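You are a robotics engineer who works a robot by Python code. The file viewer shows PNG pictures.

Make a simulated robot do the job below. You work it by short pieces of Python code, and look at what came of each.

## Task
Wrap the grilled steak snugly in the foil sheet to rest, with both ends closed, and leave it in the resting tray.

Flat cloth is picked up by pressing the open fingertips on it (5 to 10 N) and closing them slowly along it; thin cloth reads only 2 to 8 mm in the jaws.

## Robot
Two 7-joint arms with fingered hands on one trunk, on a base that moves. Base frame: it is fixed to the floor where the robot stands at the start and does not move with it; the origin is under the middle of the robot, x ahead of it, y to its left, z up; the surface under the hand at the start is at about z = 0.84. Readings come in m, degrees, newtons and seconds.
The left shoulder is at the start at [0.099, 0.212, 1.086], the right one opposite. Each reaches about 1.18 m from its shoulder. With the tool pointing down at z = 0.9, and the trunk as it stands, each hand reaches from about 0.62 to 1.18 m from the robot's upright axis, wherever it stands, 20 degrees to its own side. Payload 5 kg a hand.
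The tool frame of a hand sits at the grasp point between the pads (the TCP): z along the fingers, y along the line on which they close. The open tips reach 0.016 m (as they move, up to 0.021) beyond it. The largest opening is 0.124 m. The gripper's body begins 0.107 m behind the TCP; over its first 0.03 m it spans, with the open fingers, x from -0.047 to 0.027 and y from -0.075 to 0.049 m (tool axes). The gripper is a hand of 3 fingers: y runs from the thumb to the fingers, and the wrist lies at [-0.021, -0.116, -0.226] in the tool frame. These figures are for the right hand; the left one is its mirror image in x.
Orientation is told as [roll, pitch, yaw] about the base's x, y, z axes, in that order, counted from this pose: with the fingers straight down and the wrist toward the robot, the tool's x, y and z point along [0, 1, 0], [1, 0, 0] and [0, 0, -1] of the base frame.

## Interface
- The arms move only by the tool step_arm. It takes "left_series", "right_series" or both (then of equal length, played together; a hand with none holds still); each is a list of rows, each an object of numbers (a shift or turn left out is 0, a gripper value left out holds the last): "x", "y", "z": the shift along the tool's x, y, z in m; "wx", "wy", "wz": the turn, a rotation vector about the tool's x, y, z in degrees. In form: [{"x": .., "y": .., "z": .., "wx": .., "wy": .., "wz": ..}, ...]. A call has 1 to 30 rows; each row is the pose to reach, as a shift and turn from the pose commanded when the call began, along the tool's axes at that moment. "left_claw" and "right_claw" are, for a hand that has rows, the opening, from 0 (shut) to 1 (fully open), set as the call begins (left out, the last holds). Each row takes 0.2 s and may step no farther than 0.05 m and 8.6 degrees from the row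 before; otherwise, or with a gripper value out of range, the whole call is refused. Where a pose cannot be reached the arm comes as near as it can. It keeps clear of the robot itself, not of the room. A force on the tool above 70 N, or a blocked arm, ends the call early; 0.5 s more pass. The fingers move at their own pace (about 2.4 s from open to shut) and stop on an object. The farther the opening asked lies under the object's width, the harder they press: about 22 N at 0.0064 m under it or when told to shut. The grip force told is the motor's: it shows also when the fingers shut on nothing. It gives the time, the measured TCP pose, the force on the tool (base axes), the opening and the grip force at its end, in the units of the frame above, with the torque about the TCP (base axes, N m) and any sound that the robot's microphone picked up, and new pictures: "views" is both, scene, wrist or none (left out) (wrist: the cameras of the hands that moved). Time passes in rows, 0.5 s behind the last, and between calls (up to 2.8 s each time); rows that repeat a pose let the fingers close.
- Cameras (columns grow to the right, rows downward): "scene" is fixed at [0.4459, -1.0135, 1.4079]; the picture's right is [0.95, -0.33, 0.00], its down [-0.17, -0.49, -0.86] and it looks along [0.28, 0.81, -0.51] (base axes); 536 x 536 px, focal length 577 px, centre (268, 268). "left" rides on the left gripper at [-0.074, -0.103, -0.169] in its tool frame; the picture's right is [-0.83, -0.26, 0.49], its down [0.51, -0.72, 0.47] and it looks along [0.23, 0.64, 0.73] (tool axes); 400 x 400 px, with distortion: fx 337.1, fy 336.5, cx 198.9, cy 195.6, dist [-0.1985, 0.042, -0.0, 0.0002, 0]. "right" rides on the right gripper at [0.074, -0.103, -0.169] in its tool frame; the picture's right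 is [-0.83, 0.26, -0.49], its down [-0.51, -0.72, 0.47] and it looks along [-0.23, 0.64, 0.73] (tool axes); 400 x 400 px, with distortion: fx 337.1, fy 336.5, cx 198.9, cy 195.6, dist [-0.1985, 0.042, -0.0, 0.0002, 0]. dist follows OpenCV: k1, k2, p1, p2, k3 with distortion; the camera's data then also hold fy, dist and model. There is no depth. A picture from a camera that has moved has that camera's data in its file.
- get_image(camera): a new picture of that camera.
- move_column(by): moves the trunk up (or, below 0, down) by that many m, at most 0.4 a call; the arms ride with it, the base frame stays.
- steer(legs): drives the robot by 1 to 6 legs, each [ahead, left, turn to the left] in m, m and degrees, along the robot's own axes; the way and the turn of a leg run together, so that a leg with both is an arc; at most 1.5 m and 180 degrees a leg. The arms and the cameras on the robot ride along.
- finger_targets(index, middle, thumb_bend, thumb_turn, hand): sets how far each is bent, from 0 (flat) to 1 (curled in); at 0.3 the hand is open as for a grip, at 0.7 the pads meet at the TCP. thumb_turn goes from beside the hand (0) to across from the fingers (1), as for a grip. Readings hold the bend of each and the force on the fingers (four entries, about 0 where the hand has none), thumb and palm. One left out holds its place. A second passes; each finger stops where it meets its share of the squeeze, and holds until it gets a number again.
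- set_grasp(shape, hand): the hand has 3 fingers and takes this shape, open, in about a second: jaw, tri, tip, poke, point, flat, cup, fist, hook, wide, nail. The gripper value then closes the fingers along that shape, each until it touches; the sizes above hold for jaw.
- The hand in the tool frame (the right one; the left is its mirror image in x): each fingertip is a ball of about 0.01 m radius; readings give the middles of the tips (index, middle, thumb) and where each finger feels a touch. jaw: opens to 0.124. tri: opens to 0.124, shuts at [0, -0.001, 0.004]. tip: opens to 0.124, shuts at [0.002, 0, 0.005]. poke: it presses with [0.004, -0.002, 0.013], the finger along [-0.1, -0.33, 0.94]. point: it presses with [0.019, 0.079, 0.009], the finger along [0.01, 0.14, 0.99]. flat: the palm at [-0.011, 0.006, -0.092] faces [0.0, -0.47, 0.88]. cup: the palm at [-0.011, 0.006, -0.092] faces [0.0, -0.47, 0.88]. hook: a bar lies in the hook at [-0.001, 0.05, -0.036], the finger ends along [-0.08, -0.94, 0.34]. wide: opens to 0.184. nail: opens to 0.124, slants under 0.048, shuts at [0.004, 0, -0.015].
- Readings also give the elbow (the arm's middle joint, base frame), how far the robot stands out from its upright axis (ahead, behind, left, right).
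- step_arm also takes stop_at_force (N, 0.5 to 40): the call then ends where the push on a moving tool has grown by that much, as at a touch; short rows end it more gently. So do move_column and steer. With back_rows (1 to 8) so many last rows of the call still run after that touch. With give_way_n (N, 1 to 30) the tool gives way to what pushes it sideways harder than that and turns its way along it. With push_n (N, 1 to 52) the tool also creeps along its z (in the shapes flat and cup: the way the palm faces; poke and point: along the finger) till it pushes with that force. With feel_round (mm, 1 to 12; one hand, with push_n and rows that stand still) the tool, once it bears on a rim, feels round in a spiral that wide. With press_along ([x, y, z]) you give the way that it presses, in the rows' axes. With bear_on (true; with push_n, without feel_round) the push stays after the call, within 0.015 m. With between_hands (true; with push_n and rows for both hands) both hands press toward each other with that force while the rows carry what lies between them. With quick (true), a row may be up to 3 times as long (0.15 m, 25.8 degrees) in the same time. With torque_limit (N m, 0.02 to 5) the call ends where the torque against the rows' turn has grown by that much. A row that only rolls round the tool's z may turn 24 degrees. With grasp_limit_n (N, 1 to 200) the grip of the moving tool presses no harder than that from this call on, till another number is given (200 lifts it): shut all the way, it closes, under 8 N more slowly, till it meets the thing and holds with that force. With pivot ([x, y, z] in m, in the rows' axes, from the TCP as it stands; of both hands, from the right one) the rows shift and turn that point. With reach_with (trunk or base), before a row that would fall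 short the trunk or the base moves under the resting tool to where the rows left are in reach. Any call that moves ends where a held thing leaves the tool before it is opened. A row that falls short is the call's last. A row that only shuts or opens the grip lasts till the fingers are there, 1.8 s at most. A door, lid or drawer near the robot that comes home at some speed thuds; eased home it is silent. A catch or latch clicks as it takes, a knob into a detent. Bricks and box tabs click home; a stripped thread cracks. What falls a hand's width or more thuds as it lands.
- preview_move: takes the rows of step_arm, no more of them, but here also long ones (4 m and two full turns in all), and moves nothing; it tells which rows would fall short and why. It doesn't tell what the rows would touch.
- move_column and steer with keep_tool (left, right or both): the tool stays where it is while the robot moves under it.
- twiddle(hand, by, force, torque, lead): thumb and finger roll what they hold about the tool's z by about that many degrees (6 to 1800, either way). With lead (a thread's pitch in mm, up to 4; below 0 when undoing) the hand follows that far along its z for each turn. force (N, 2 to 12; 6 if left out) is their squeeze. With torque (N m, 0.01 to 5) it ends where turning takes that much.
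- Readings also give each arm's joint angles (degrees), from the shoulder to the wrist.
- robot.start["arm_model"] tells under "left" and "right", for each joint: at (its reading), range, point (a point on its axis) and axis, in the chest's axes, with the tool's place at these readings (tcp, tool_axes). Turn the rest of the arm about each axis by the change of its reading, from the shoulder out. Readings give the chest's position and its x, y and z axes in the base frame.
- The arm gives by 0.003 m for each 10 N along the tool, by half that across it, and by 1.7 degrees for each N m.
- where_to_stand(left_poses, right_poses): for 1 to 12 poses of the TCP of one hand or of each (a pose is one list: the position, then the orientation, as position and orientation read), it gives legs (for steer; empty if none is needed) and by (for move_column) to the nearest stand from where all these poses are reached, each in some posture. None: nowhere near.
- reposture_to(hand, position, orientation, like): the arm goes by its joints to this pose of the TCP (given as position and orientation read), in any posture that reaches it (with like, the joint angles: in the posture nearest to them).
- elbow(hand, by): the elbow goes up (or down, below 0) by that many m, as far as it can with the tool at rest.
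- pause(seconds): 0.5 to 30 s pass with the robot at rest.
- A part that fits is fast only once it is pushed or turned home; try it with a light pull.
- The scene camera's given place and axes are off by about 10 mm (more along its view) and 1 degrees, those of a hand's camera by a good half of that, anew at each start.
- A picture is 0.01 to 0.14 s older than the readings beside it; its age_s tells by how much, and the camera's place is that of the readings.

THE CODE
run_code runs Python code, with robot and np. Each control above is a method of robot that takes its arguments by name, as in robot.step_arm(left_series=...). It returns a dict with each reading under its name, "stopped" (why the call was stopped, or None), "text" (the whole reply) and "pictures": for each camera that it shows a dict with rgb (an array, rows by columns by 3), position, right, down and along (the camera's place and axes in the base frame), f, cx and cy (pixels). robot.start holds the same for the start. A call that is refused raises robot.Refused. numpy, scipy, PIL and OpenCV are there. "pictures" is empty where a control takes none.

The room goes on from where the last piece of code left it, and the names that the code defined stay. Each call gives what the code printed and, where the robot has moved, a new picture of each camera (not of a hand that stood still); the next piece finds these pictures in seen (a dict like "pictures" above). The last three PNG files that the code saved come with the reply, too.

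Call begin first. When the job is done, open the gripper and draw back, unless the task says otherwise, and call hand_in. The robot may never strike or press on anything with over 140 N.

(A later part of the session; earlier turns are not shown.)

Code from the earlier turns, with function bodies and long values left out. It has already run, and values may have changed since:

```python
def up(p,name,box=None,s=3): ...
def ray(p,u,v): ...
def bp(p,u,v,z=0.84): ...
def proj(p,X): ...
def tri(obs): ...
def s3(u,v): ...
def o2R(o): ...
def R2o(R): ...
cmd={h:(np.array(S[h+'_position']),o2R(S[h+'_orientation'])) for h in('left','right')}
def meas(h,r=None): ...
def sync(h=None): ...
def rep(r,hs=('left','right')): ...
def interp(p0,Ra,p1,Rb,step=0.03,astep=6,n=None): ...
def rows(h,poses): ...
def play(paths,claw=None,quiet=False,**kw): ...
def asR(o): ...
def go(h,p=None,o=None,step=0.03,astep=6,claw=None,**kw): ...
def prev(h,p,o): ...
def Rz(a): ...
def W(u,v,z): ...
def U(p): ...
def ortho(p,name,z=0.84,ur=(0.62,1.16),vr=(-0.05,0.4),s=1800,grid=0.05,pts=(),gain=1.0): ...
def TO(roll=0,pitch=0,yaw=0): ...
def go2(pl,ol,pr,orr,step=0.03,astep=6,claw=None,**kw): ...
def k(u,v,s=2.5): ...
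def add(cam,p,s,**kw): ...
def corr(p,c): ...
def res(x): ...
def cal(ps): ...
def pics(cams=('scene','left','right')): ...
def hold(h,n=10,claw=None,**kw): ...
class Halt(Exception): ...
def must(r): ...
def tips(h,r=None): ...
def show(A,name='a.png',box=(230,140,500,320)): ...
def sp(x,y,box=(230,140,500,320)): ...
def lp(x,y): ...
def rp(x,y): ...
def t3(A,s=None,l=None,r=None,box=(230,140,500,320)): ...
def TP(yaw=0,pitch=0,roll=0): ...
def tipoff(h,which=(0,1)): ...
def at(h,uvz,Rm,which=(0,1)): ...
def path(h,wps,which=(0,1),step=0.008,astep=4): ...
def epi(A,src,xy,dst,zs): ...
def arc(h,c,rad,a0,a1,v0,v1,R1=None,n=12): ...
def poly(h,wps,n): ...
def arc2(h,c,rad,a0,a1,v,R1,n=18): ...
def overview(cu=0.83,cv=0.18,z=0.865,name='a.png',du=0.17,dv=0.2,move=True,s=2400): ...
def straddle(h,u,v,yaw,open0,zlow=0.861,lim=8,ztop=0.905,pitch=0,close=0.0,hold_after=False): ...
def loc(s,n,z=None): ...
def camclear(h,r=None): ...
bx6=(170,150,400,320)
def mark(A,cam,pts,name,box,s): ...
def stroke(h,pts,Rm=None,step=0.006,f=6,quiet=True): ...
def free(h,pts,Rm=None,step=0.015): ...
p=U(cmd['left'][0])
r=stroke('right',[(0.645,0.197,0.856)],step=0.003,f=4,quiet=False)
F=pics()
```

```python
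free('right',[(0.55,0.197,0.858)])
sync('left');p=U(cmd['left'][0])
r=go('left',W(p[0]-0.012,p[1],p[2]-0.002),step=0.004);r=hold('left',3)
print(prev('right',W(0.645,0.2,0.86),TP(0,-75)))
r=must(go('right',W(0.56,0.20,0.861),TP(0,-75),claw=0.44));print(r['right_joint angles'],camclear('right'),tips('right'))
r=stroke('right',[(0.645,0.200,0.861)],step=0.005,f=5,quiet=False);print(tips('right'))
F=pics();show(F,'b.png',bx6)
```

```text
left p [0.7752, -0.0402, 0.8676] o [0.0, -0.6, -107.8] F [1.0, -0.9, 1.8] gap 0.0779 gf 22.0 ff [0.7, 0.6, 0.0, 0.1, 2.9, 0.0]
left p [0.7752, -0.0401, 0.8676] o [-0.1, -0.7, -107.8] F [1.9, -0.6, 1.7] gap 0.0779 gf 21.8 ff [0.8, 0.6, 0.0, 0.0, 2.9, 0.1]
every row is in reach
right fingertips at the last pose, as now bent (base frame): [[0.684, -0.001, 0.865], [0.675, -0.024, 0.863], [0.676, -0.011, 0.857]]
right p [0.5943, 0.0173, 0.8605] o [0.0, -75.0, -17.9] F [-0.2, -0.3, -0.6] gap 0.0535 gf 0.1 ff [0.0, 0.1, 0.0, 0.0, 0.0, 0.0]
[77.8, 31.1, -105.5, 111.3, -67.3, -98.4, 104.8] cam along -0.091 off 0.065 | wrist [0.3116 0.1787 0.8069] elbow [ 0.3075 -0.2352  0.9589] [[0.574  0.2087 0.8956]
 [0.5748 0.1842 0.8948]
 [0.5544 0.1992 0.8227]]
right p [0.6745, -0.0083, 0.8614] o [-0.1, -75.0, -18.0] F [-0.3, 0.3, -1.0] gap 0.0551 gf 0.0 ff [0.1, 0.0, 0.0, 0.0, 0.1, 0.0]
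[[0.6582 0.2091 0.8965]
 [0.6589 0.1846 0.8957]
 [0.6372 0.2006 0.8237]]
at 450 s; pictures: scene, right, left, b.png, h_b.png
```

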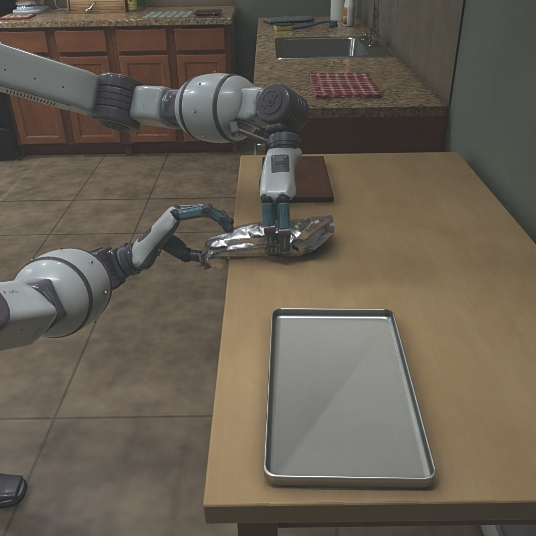

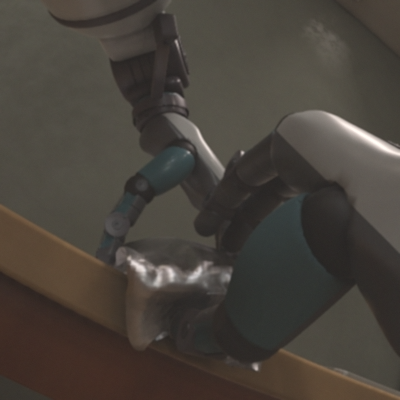

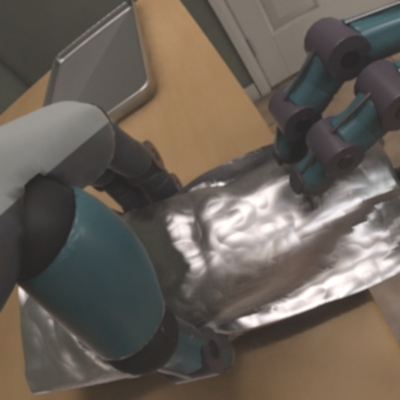

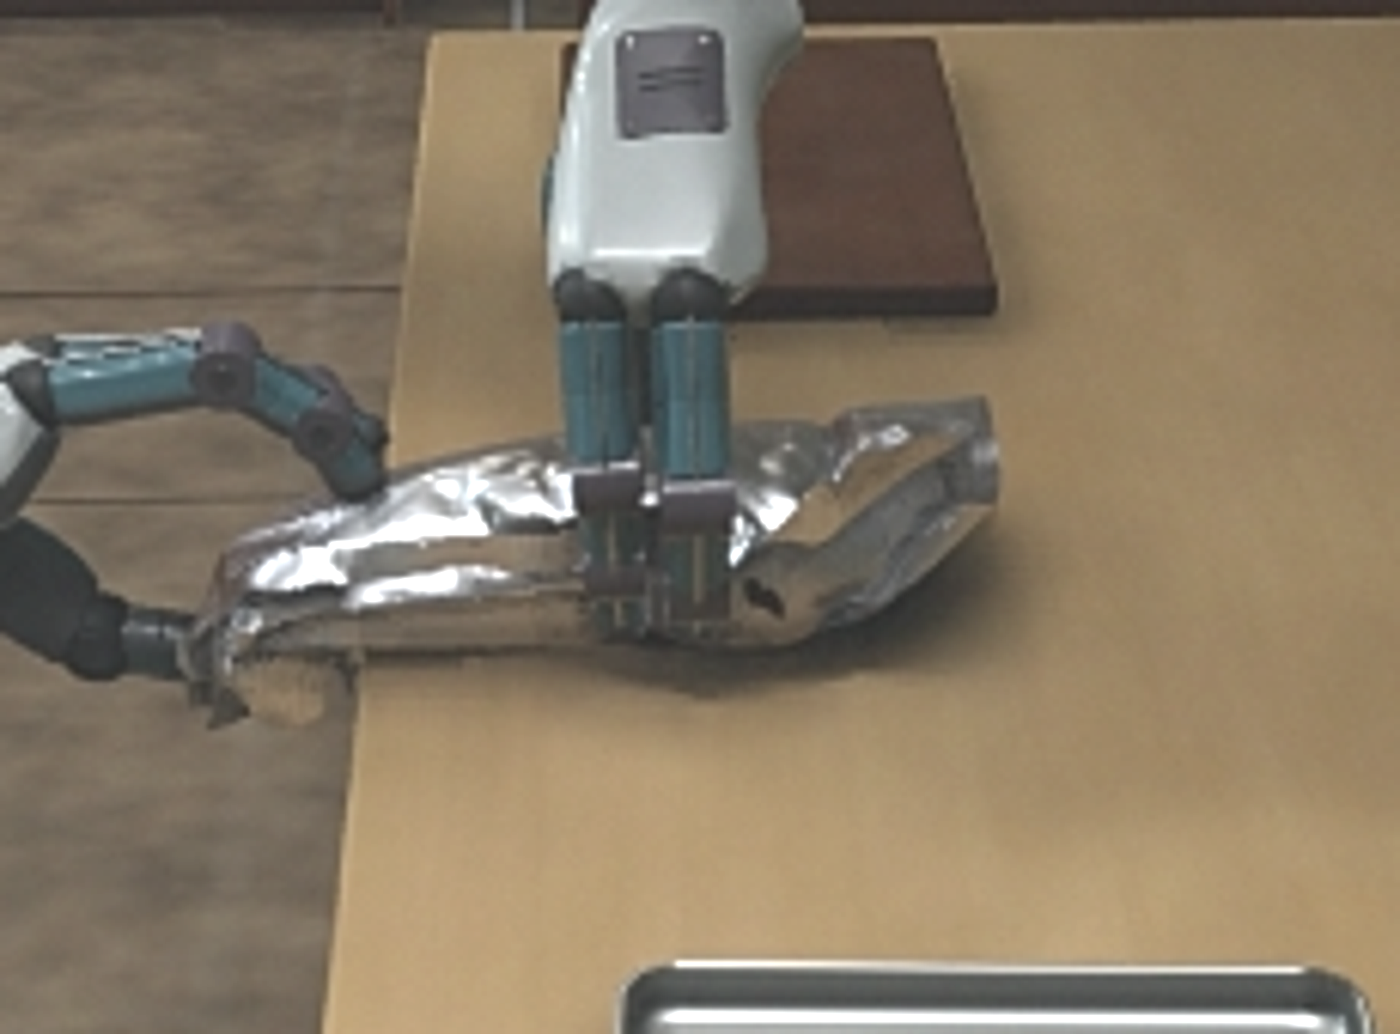

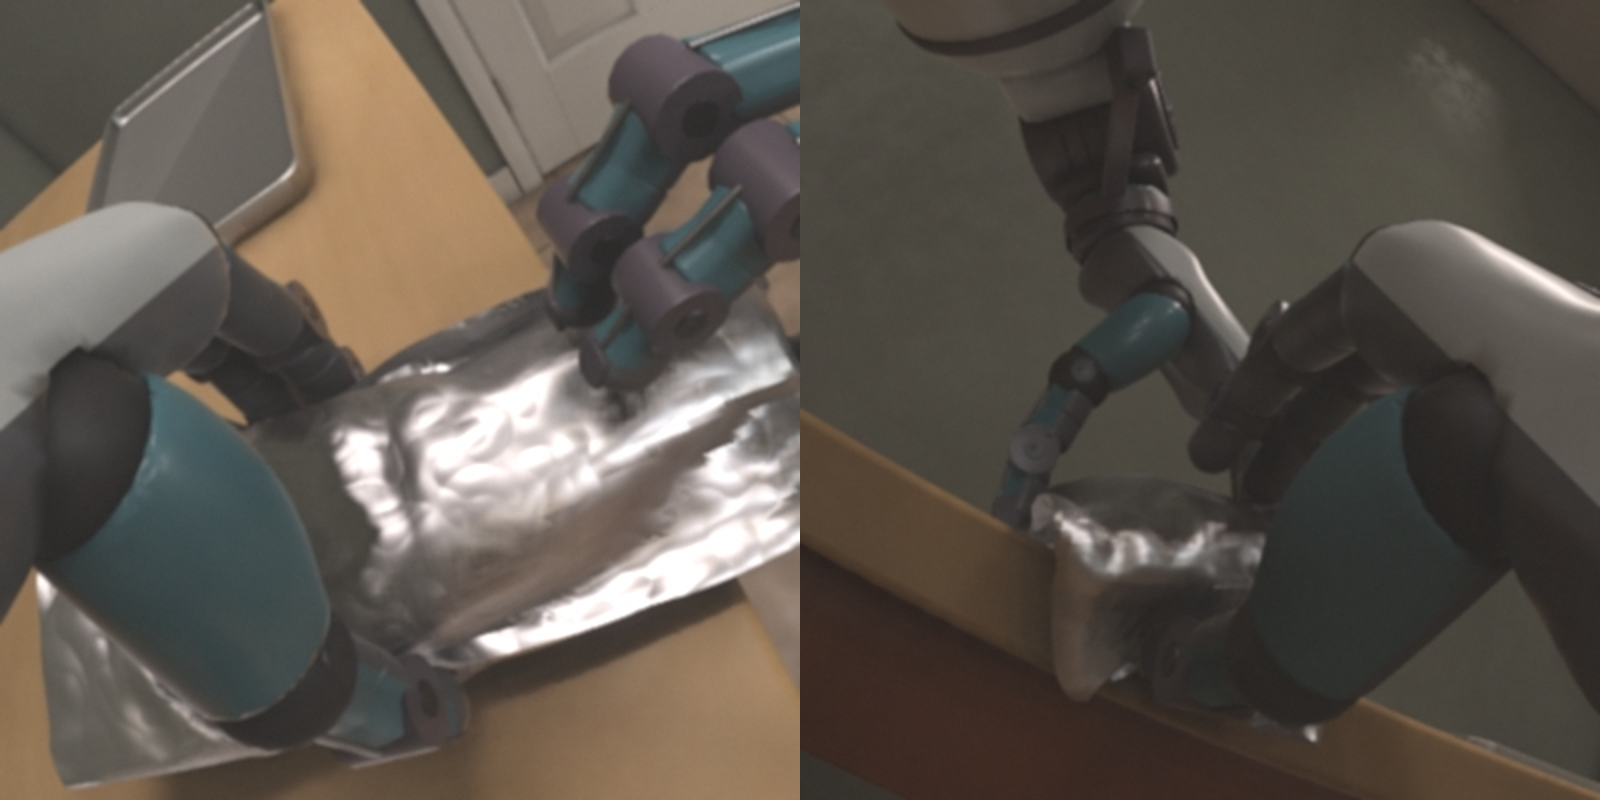

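```python
A=pics(); show(A,'b.png',bx6)
```

```text
at 450 s; pictures: b.png, h_b.png
```

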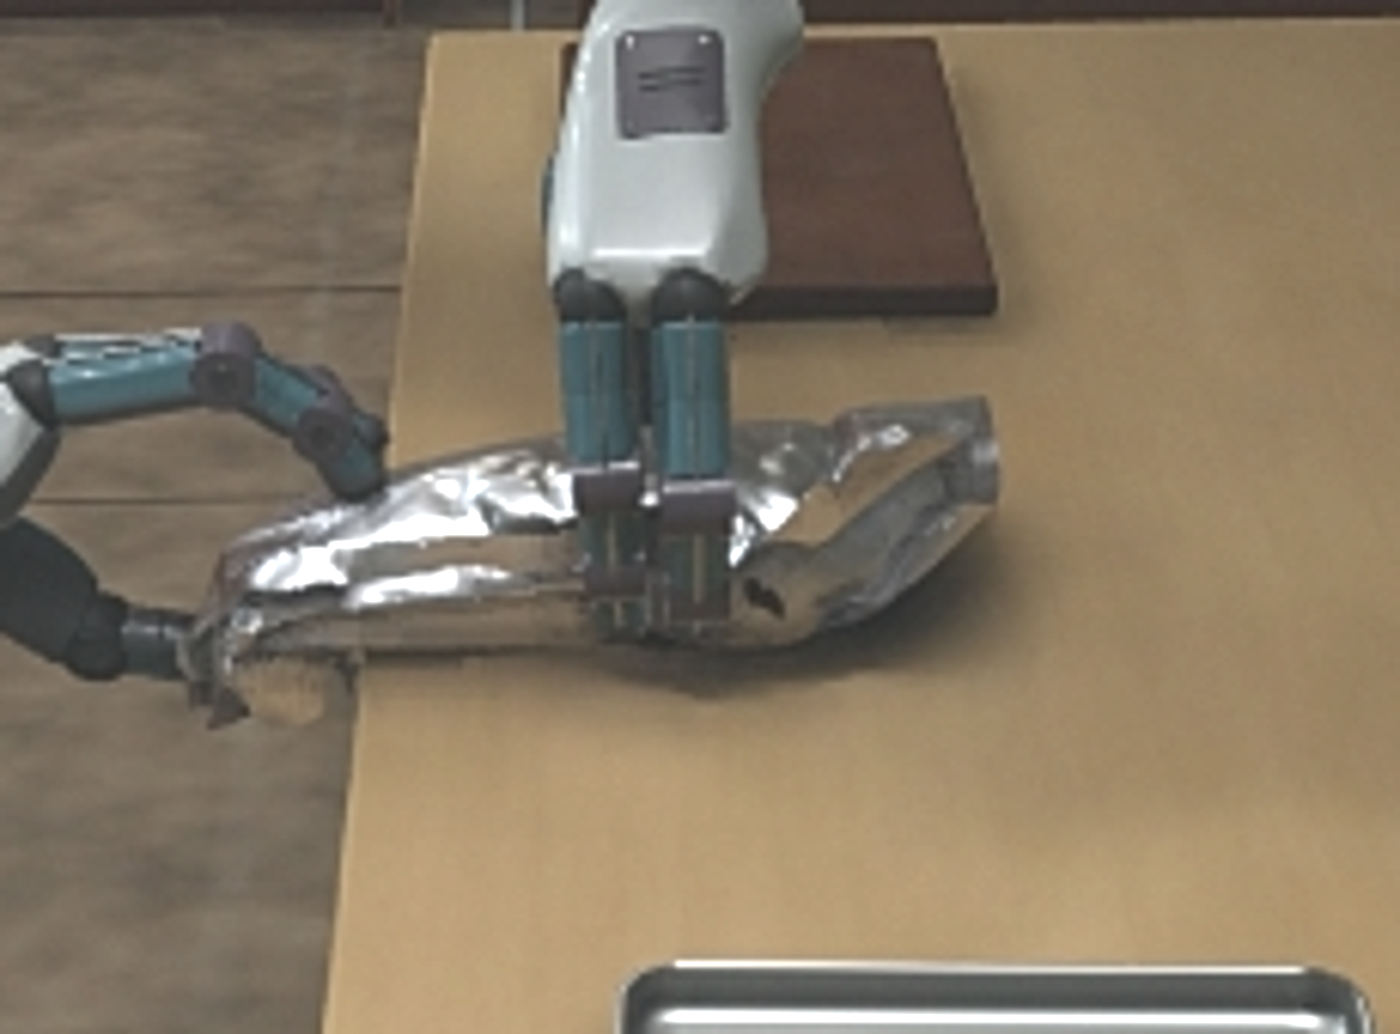

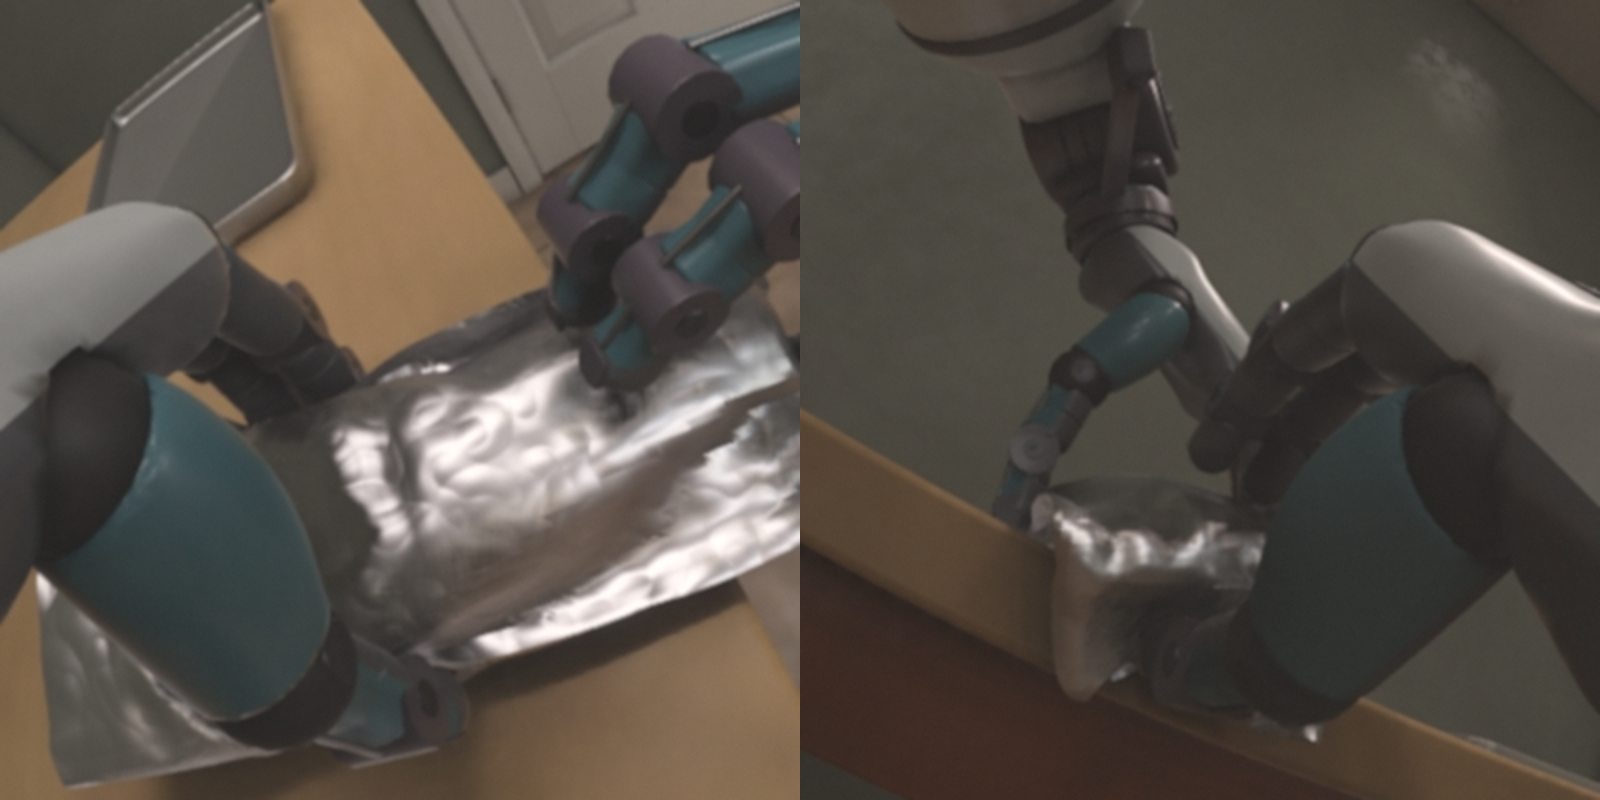

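```python
r=hold('right',2); print(tips('right'))
r=hold('right',6,claw=0.18,grasp_limit_n=14); print(tips('right'))
A=pics(); show(A,'b.png',bx6)
```

```text
right p [0.6745, -0.0084, 0.8615] o [-0.1, -75.0, -18.0] F [-0.8, 0.2, -1.1] gap 0.0556 gf 0.1 ff [0.0, 0.0, 0.0, 0.0, 0.0, 0.0]
[[0.6583 0.209  0.8966]
 [0.6589 0.1845 0.8958]
 [0.6372 0.2005 0.8238]]
right p [0.6752, -0.0083, 0.8612] o [0.2, -75.1, -18.0] F [-2.2, 1.2, 0.1] gap 0.0297 gf 14.1 ff [0.2, 0.5, 0.1, 0.0, 0.3, 0.1]
[[0.6551 0.2101 0.8828]
 [0.6562 0.1866 0.8819]
 [0.6415 0.2018 0.8334]]
at 453 s; pictures: scene, right, b.png, h_b.png
```

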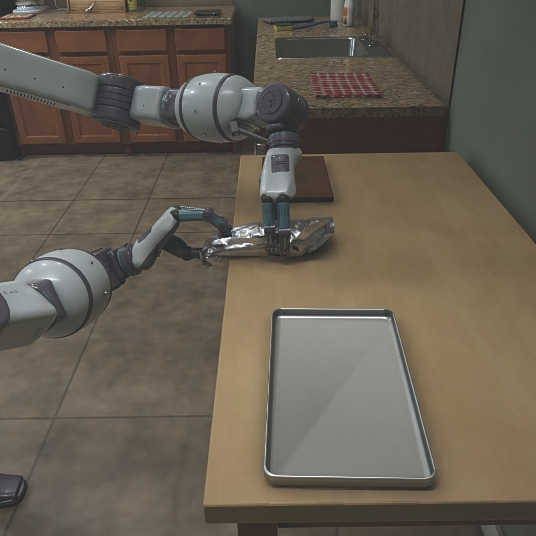

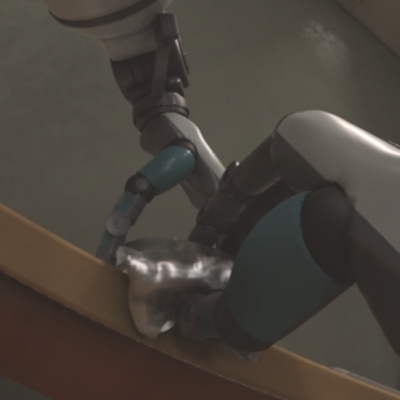

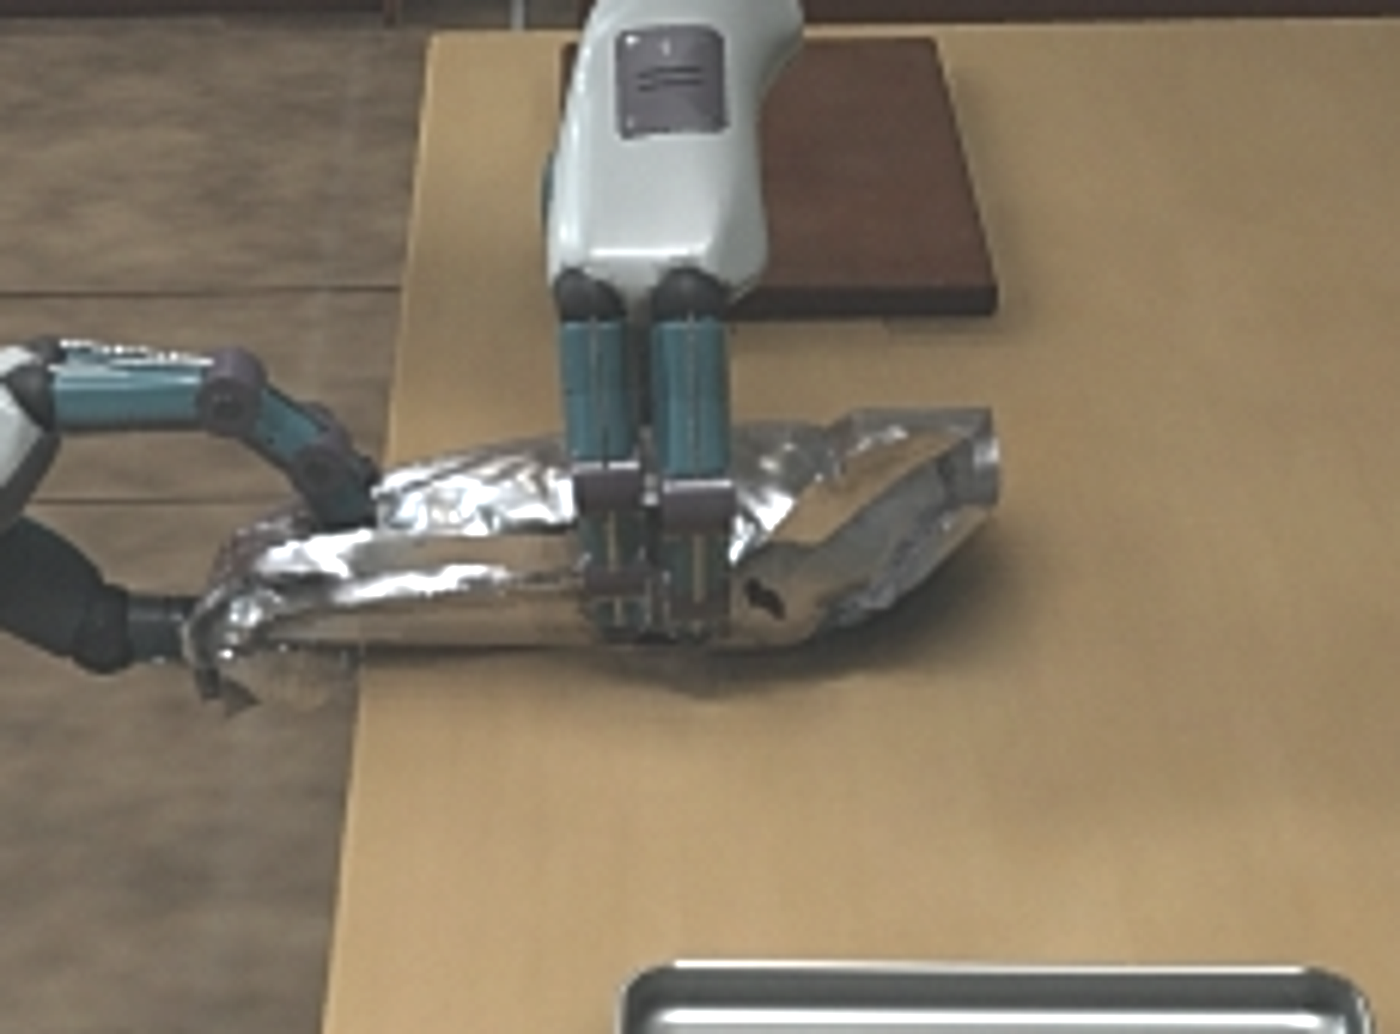

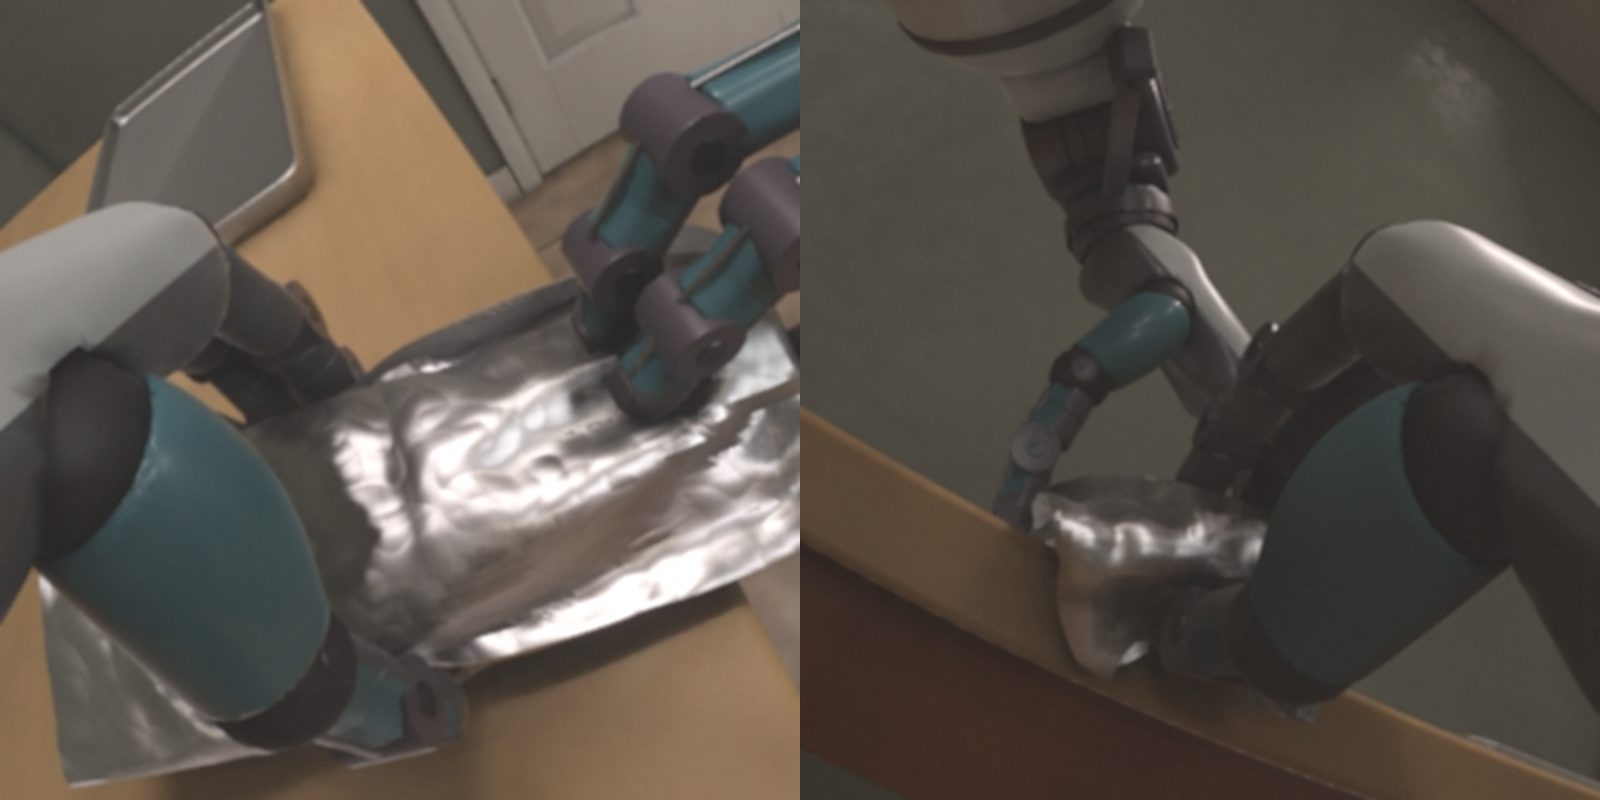

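```python
Rr=TP(0,-75)
hold('right',4,claw=0.44,quiet=True)
free('right',[(0.645,0.2,0.858),(0.59,0.2,0.858),(0.59,0.236,0.858)],Rr,step=0.012)
r=stroke('right',[(0.645,0.236,0.858)],Rr,step=0.006,f=8,quiet=False); print(tips('right'))
r=hold('right',7,claw=0.08,grasp_limit_n=14); print(tips('right'))
A=pics(); show(A,'b.png',bx6)
```

```text
right p [0.6847, 0.026, 0.8592] o [0.0, -75.0, -17.9] F [-0.9, -0.1, -0.7] gap 0.0549 gf 0.0 ff [0.1, 0.1, 0.1, 0.1, 0.1, 0.0]
[[0.6582 0.2441 0.8938]
 [0.6573 0.2211 0.8935]
 [0.6372 0.2362 0.821 ]]
right p [0.6863, 0.0268, 0.8618] o [-0.5, -75.4, -17.4] F [-0.6, -0.7, 4.9] gap 0.0098 gf 1.4 ff [0.0, 3.3, 0.1, 0.1, 0.1, 0.0]
[[0.6503 0.2462 0.8701]
 [0.6548 0.2225 0.8767]
 [0.6428 0.238  0.8496]]
at 462 s; pictures: scene, right, b.png, h_b.png
```

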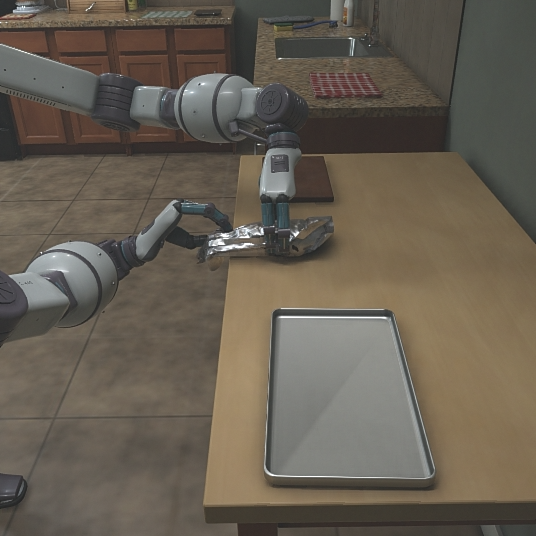

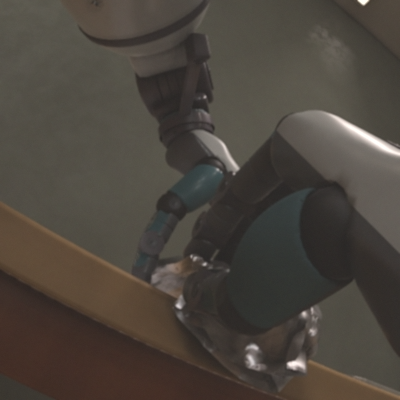

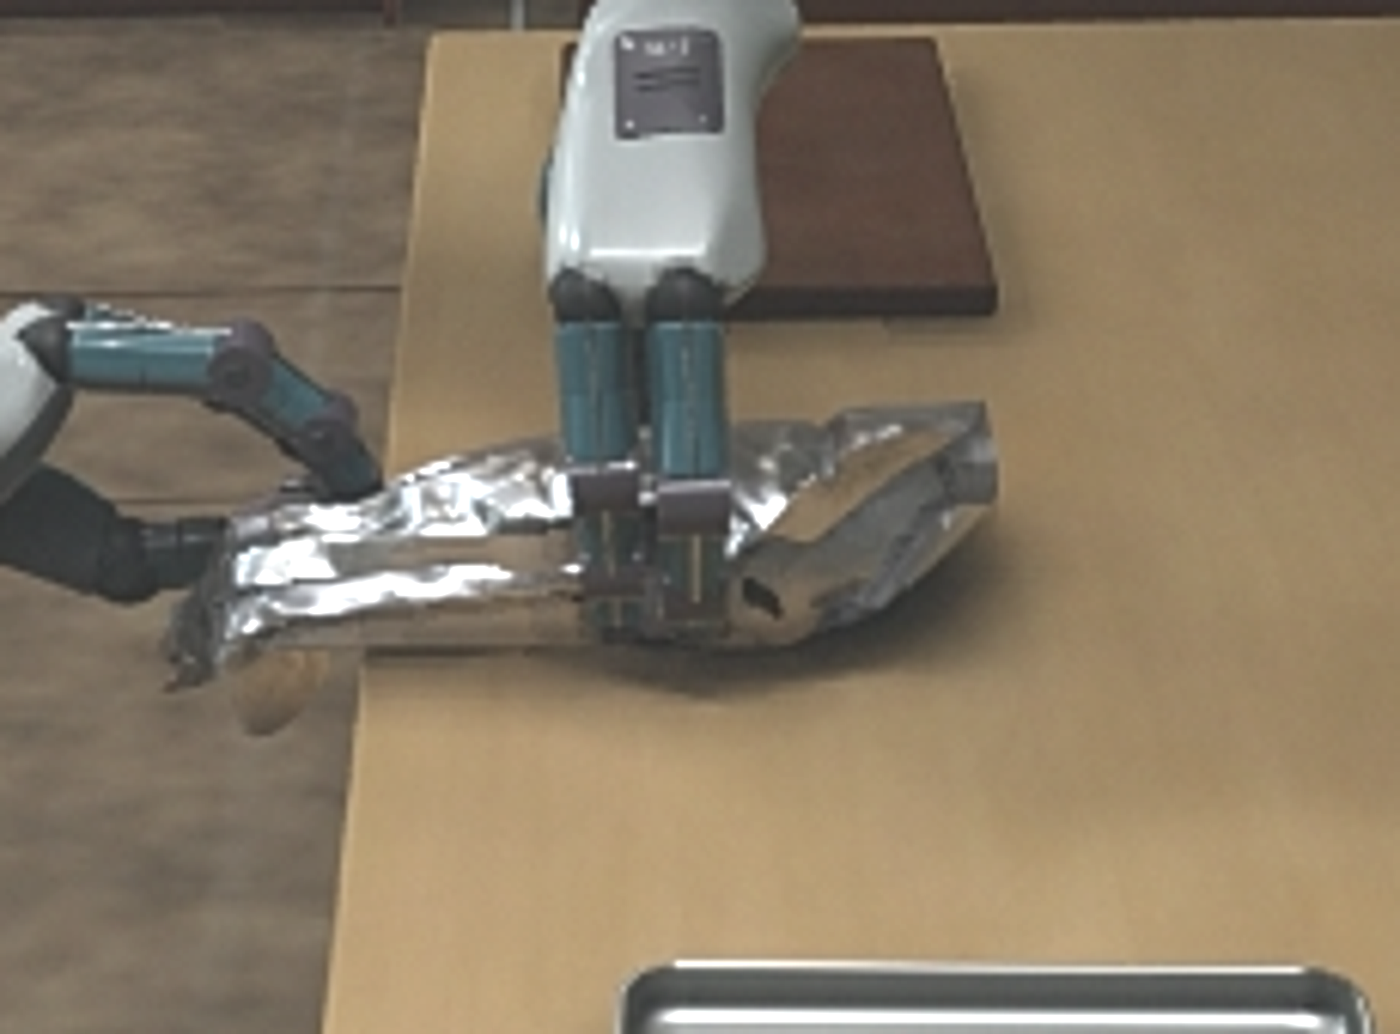

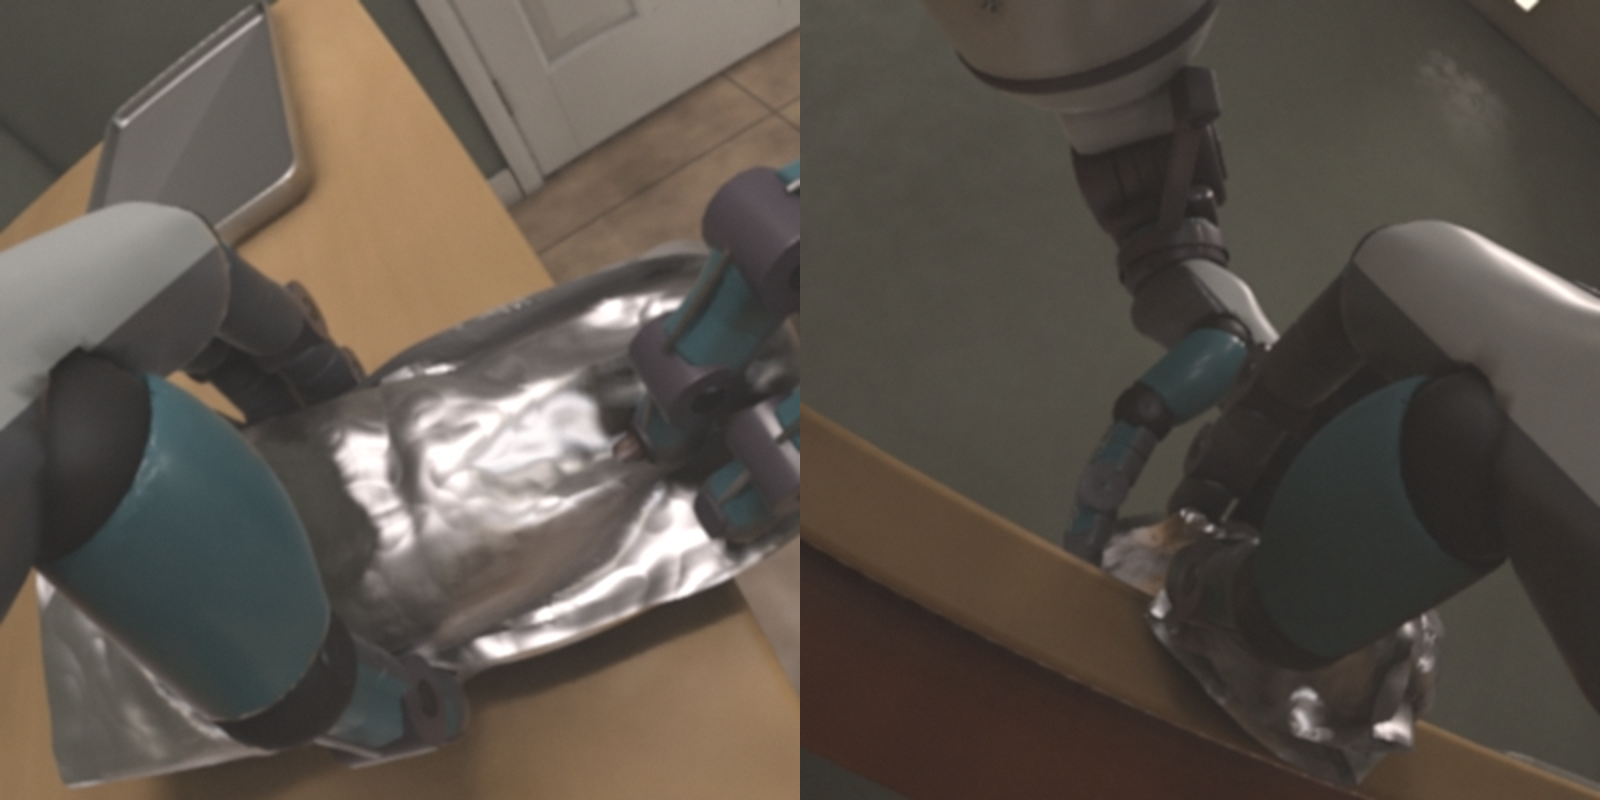

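```python
hold('right',4,claw=0.44,quiet=True)
free('right',[(0.575,0.236,0.858),(0.575,0.166,0.856)],Rr,step=0.012)
A=pics(); show(A,'c.png',bx6)
r=stroke('right',[(0.645,0.166,0.856)],Rr,step=0.006,f=8,quiet=False); print(tips('right'))
r=hold('right',7,claw=0.08,grasp_limit_n=14); print(tips('right'))
A=pics(); show(A,'b.png',bx6)
```

```text
right p [0.6648, -0.0402, 0.8559] o [-0.4, -75.2, -17.3] F [-0.1, -0.2, 0.9] gap 0.0523 gf 0.1 ff [0.1, 0.1, 0.0, 0.0, 0.0, 0.0]
[[0.6576 0.1762 0.8897]
 [0.6596 0.1517 0.8904]
 [0.6389 0.1673 0.8183]]
right p [0.6646, -0.0424, 0.8592] o [0.3, -75.6, -18.3] F [-2.9, -3.5, 6.6] gap 0.0136 gf 13.4 ff [2.3, 0.1, 0.0, 0.0, 0.2, 0.0]
[[0.6539 0.1731 0.8727]
 [0.6509 0.1489 0.8723]
 [0.6436 0.1656 0.8505]]
at 473 s; pictures: scene, right, h_c.png, b.png, h_b.png
```

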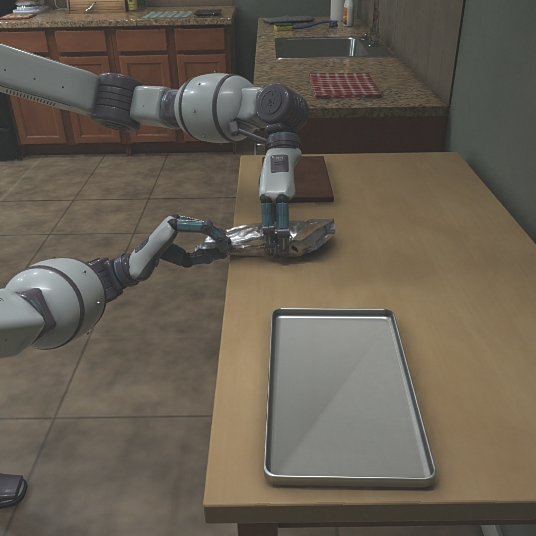

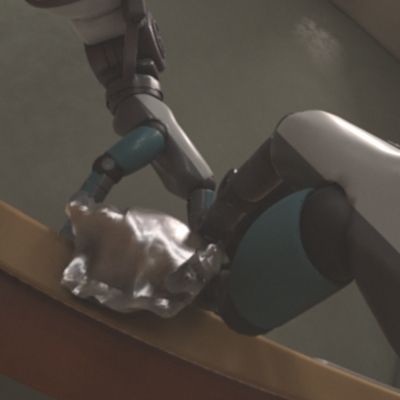

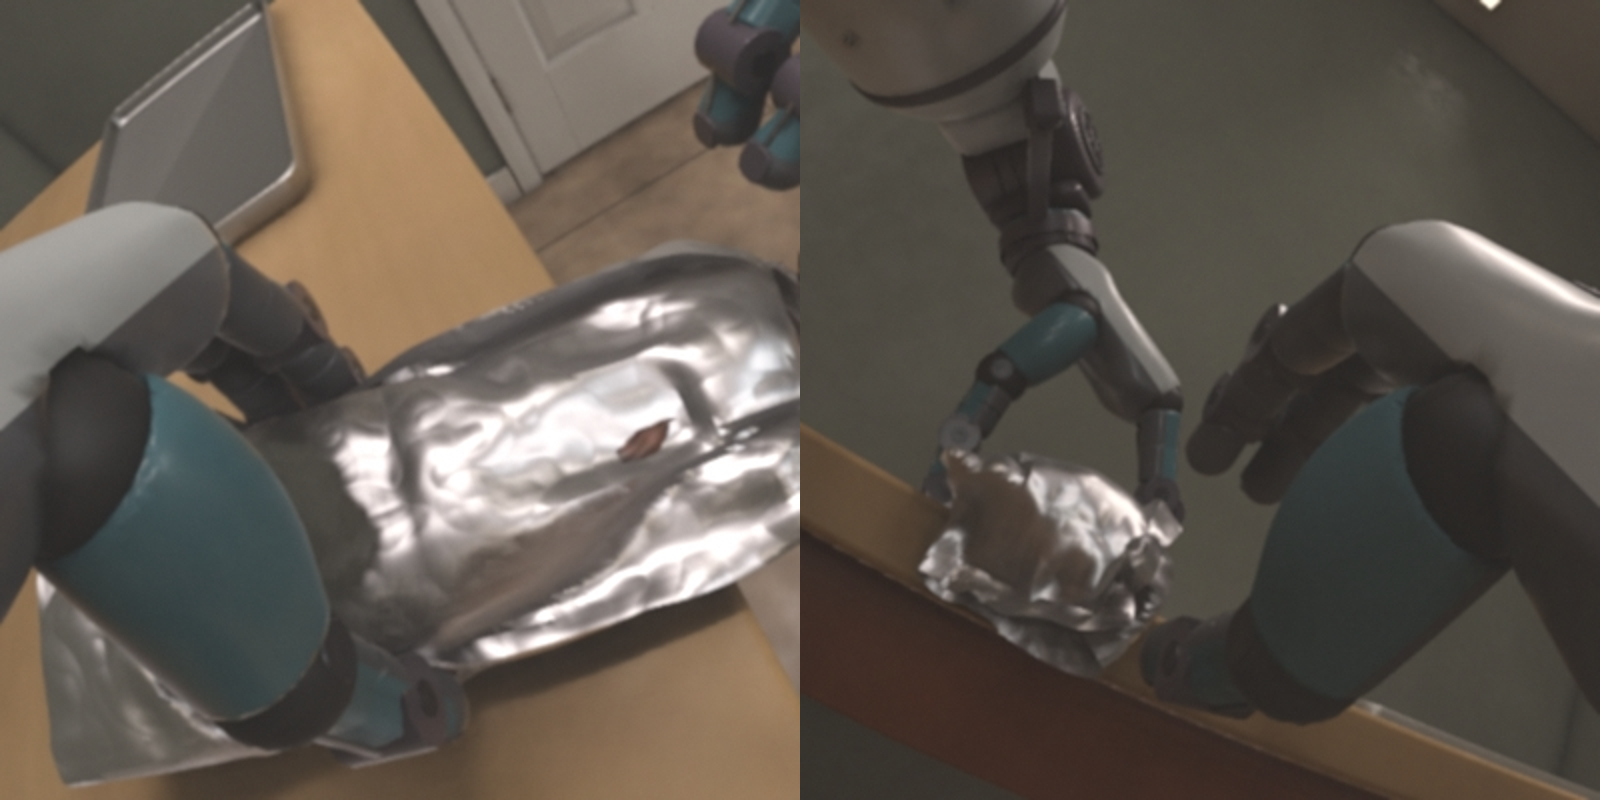

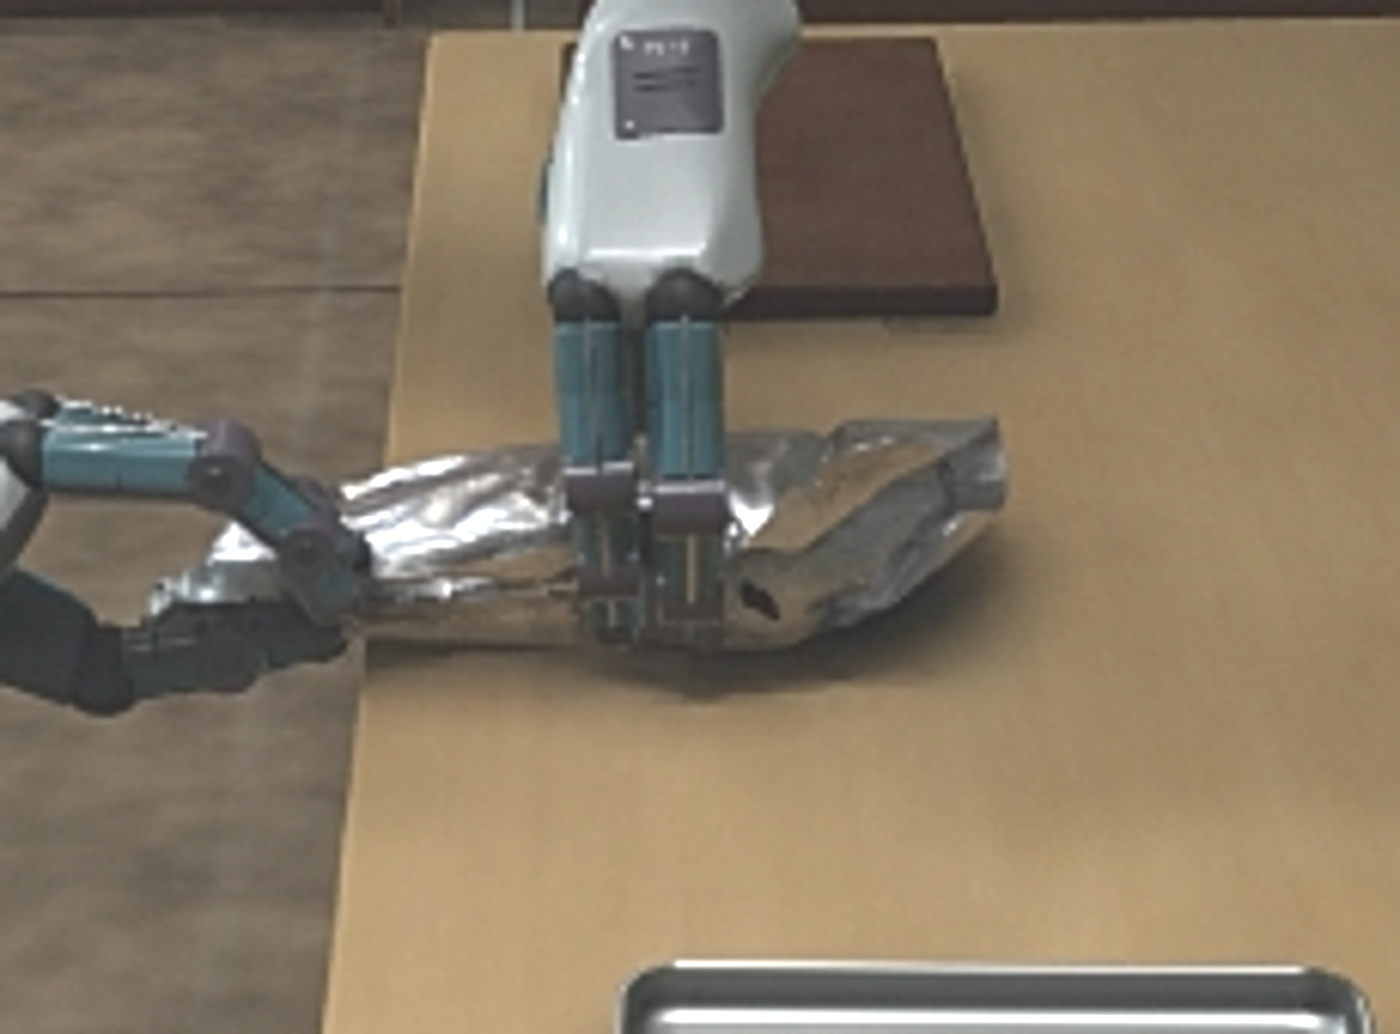

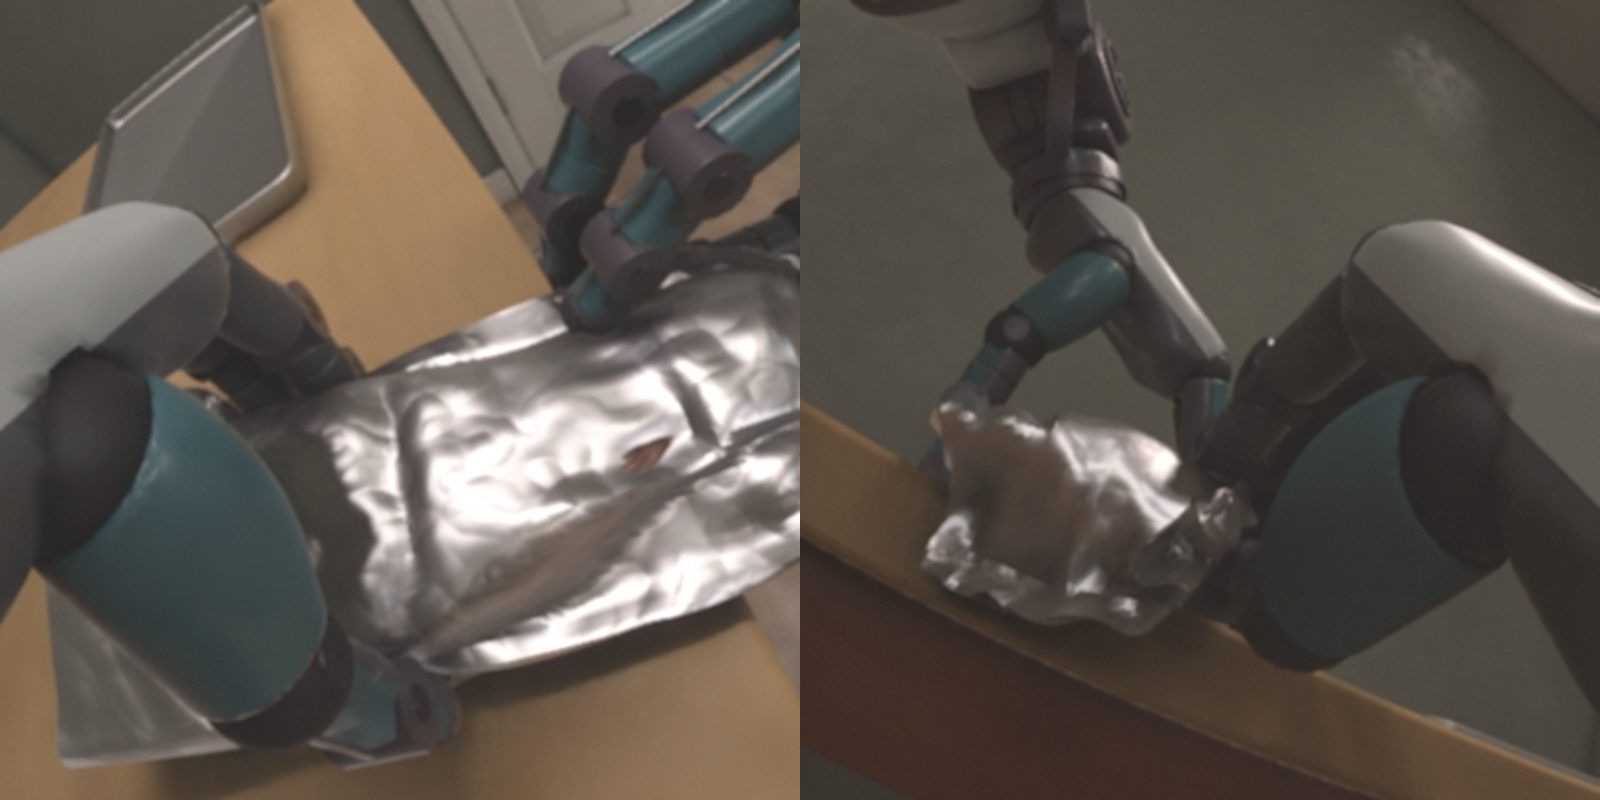

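```python
hold('right',4,claw=0.5,quiet=True)
free('right',[(0.55,0.166,0.856)],Rr,step=0.012)
A=pics(); show(A,'b.png',(170,190,300,290))
```

```text
at 478 s; pictures: scene, right, b.png, h_b.png
```

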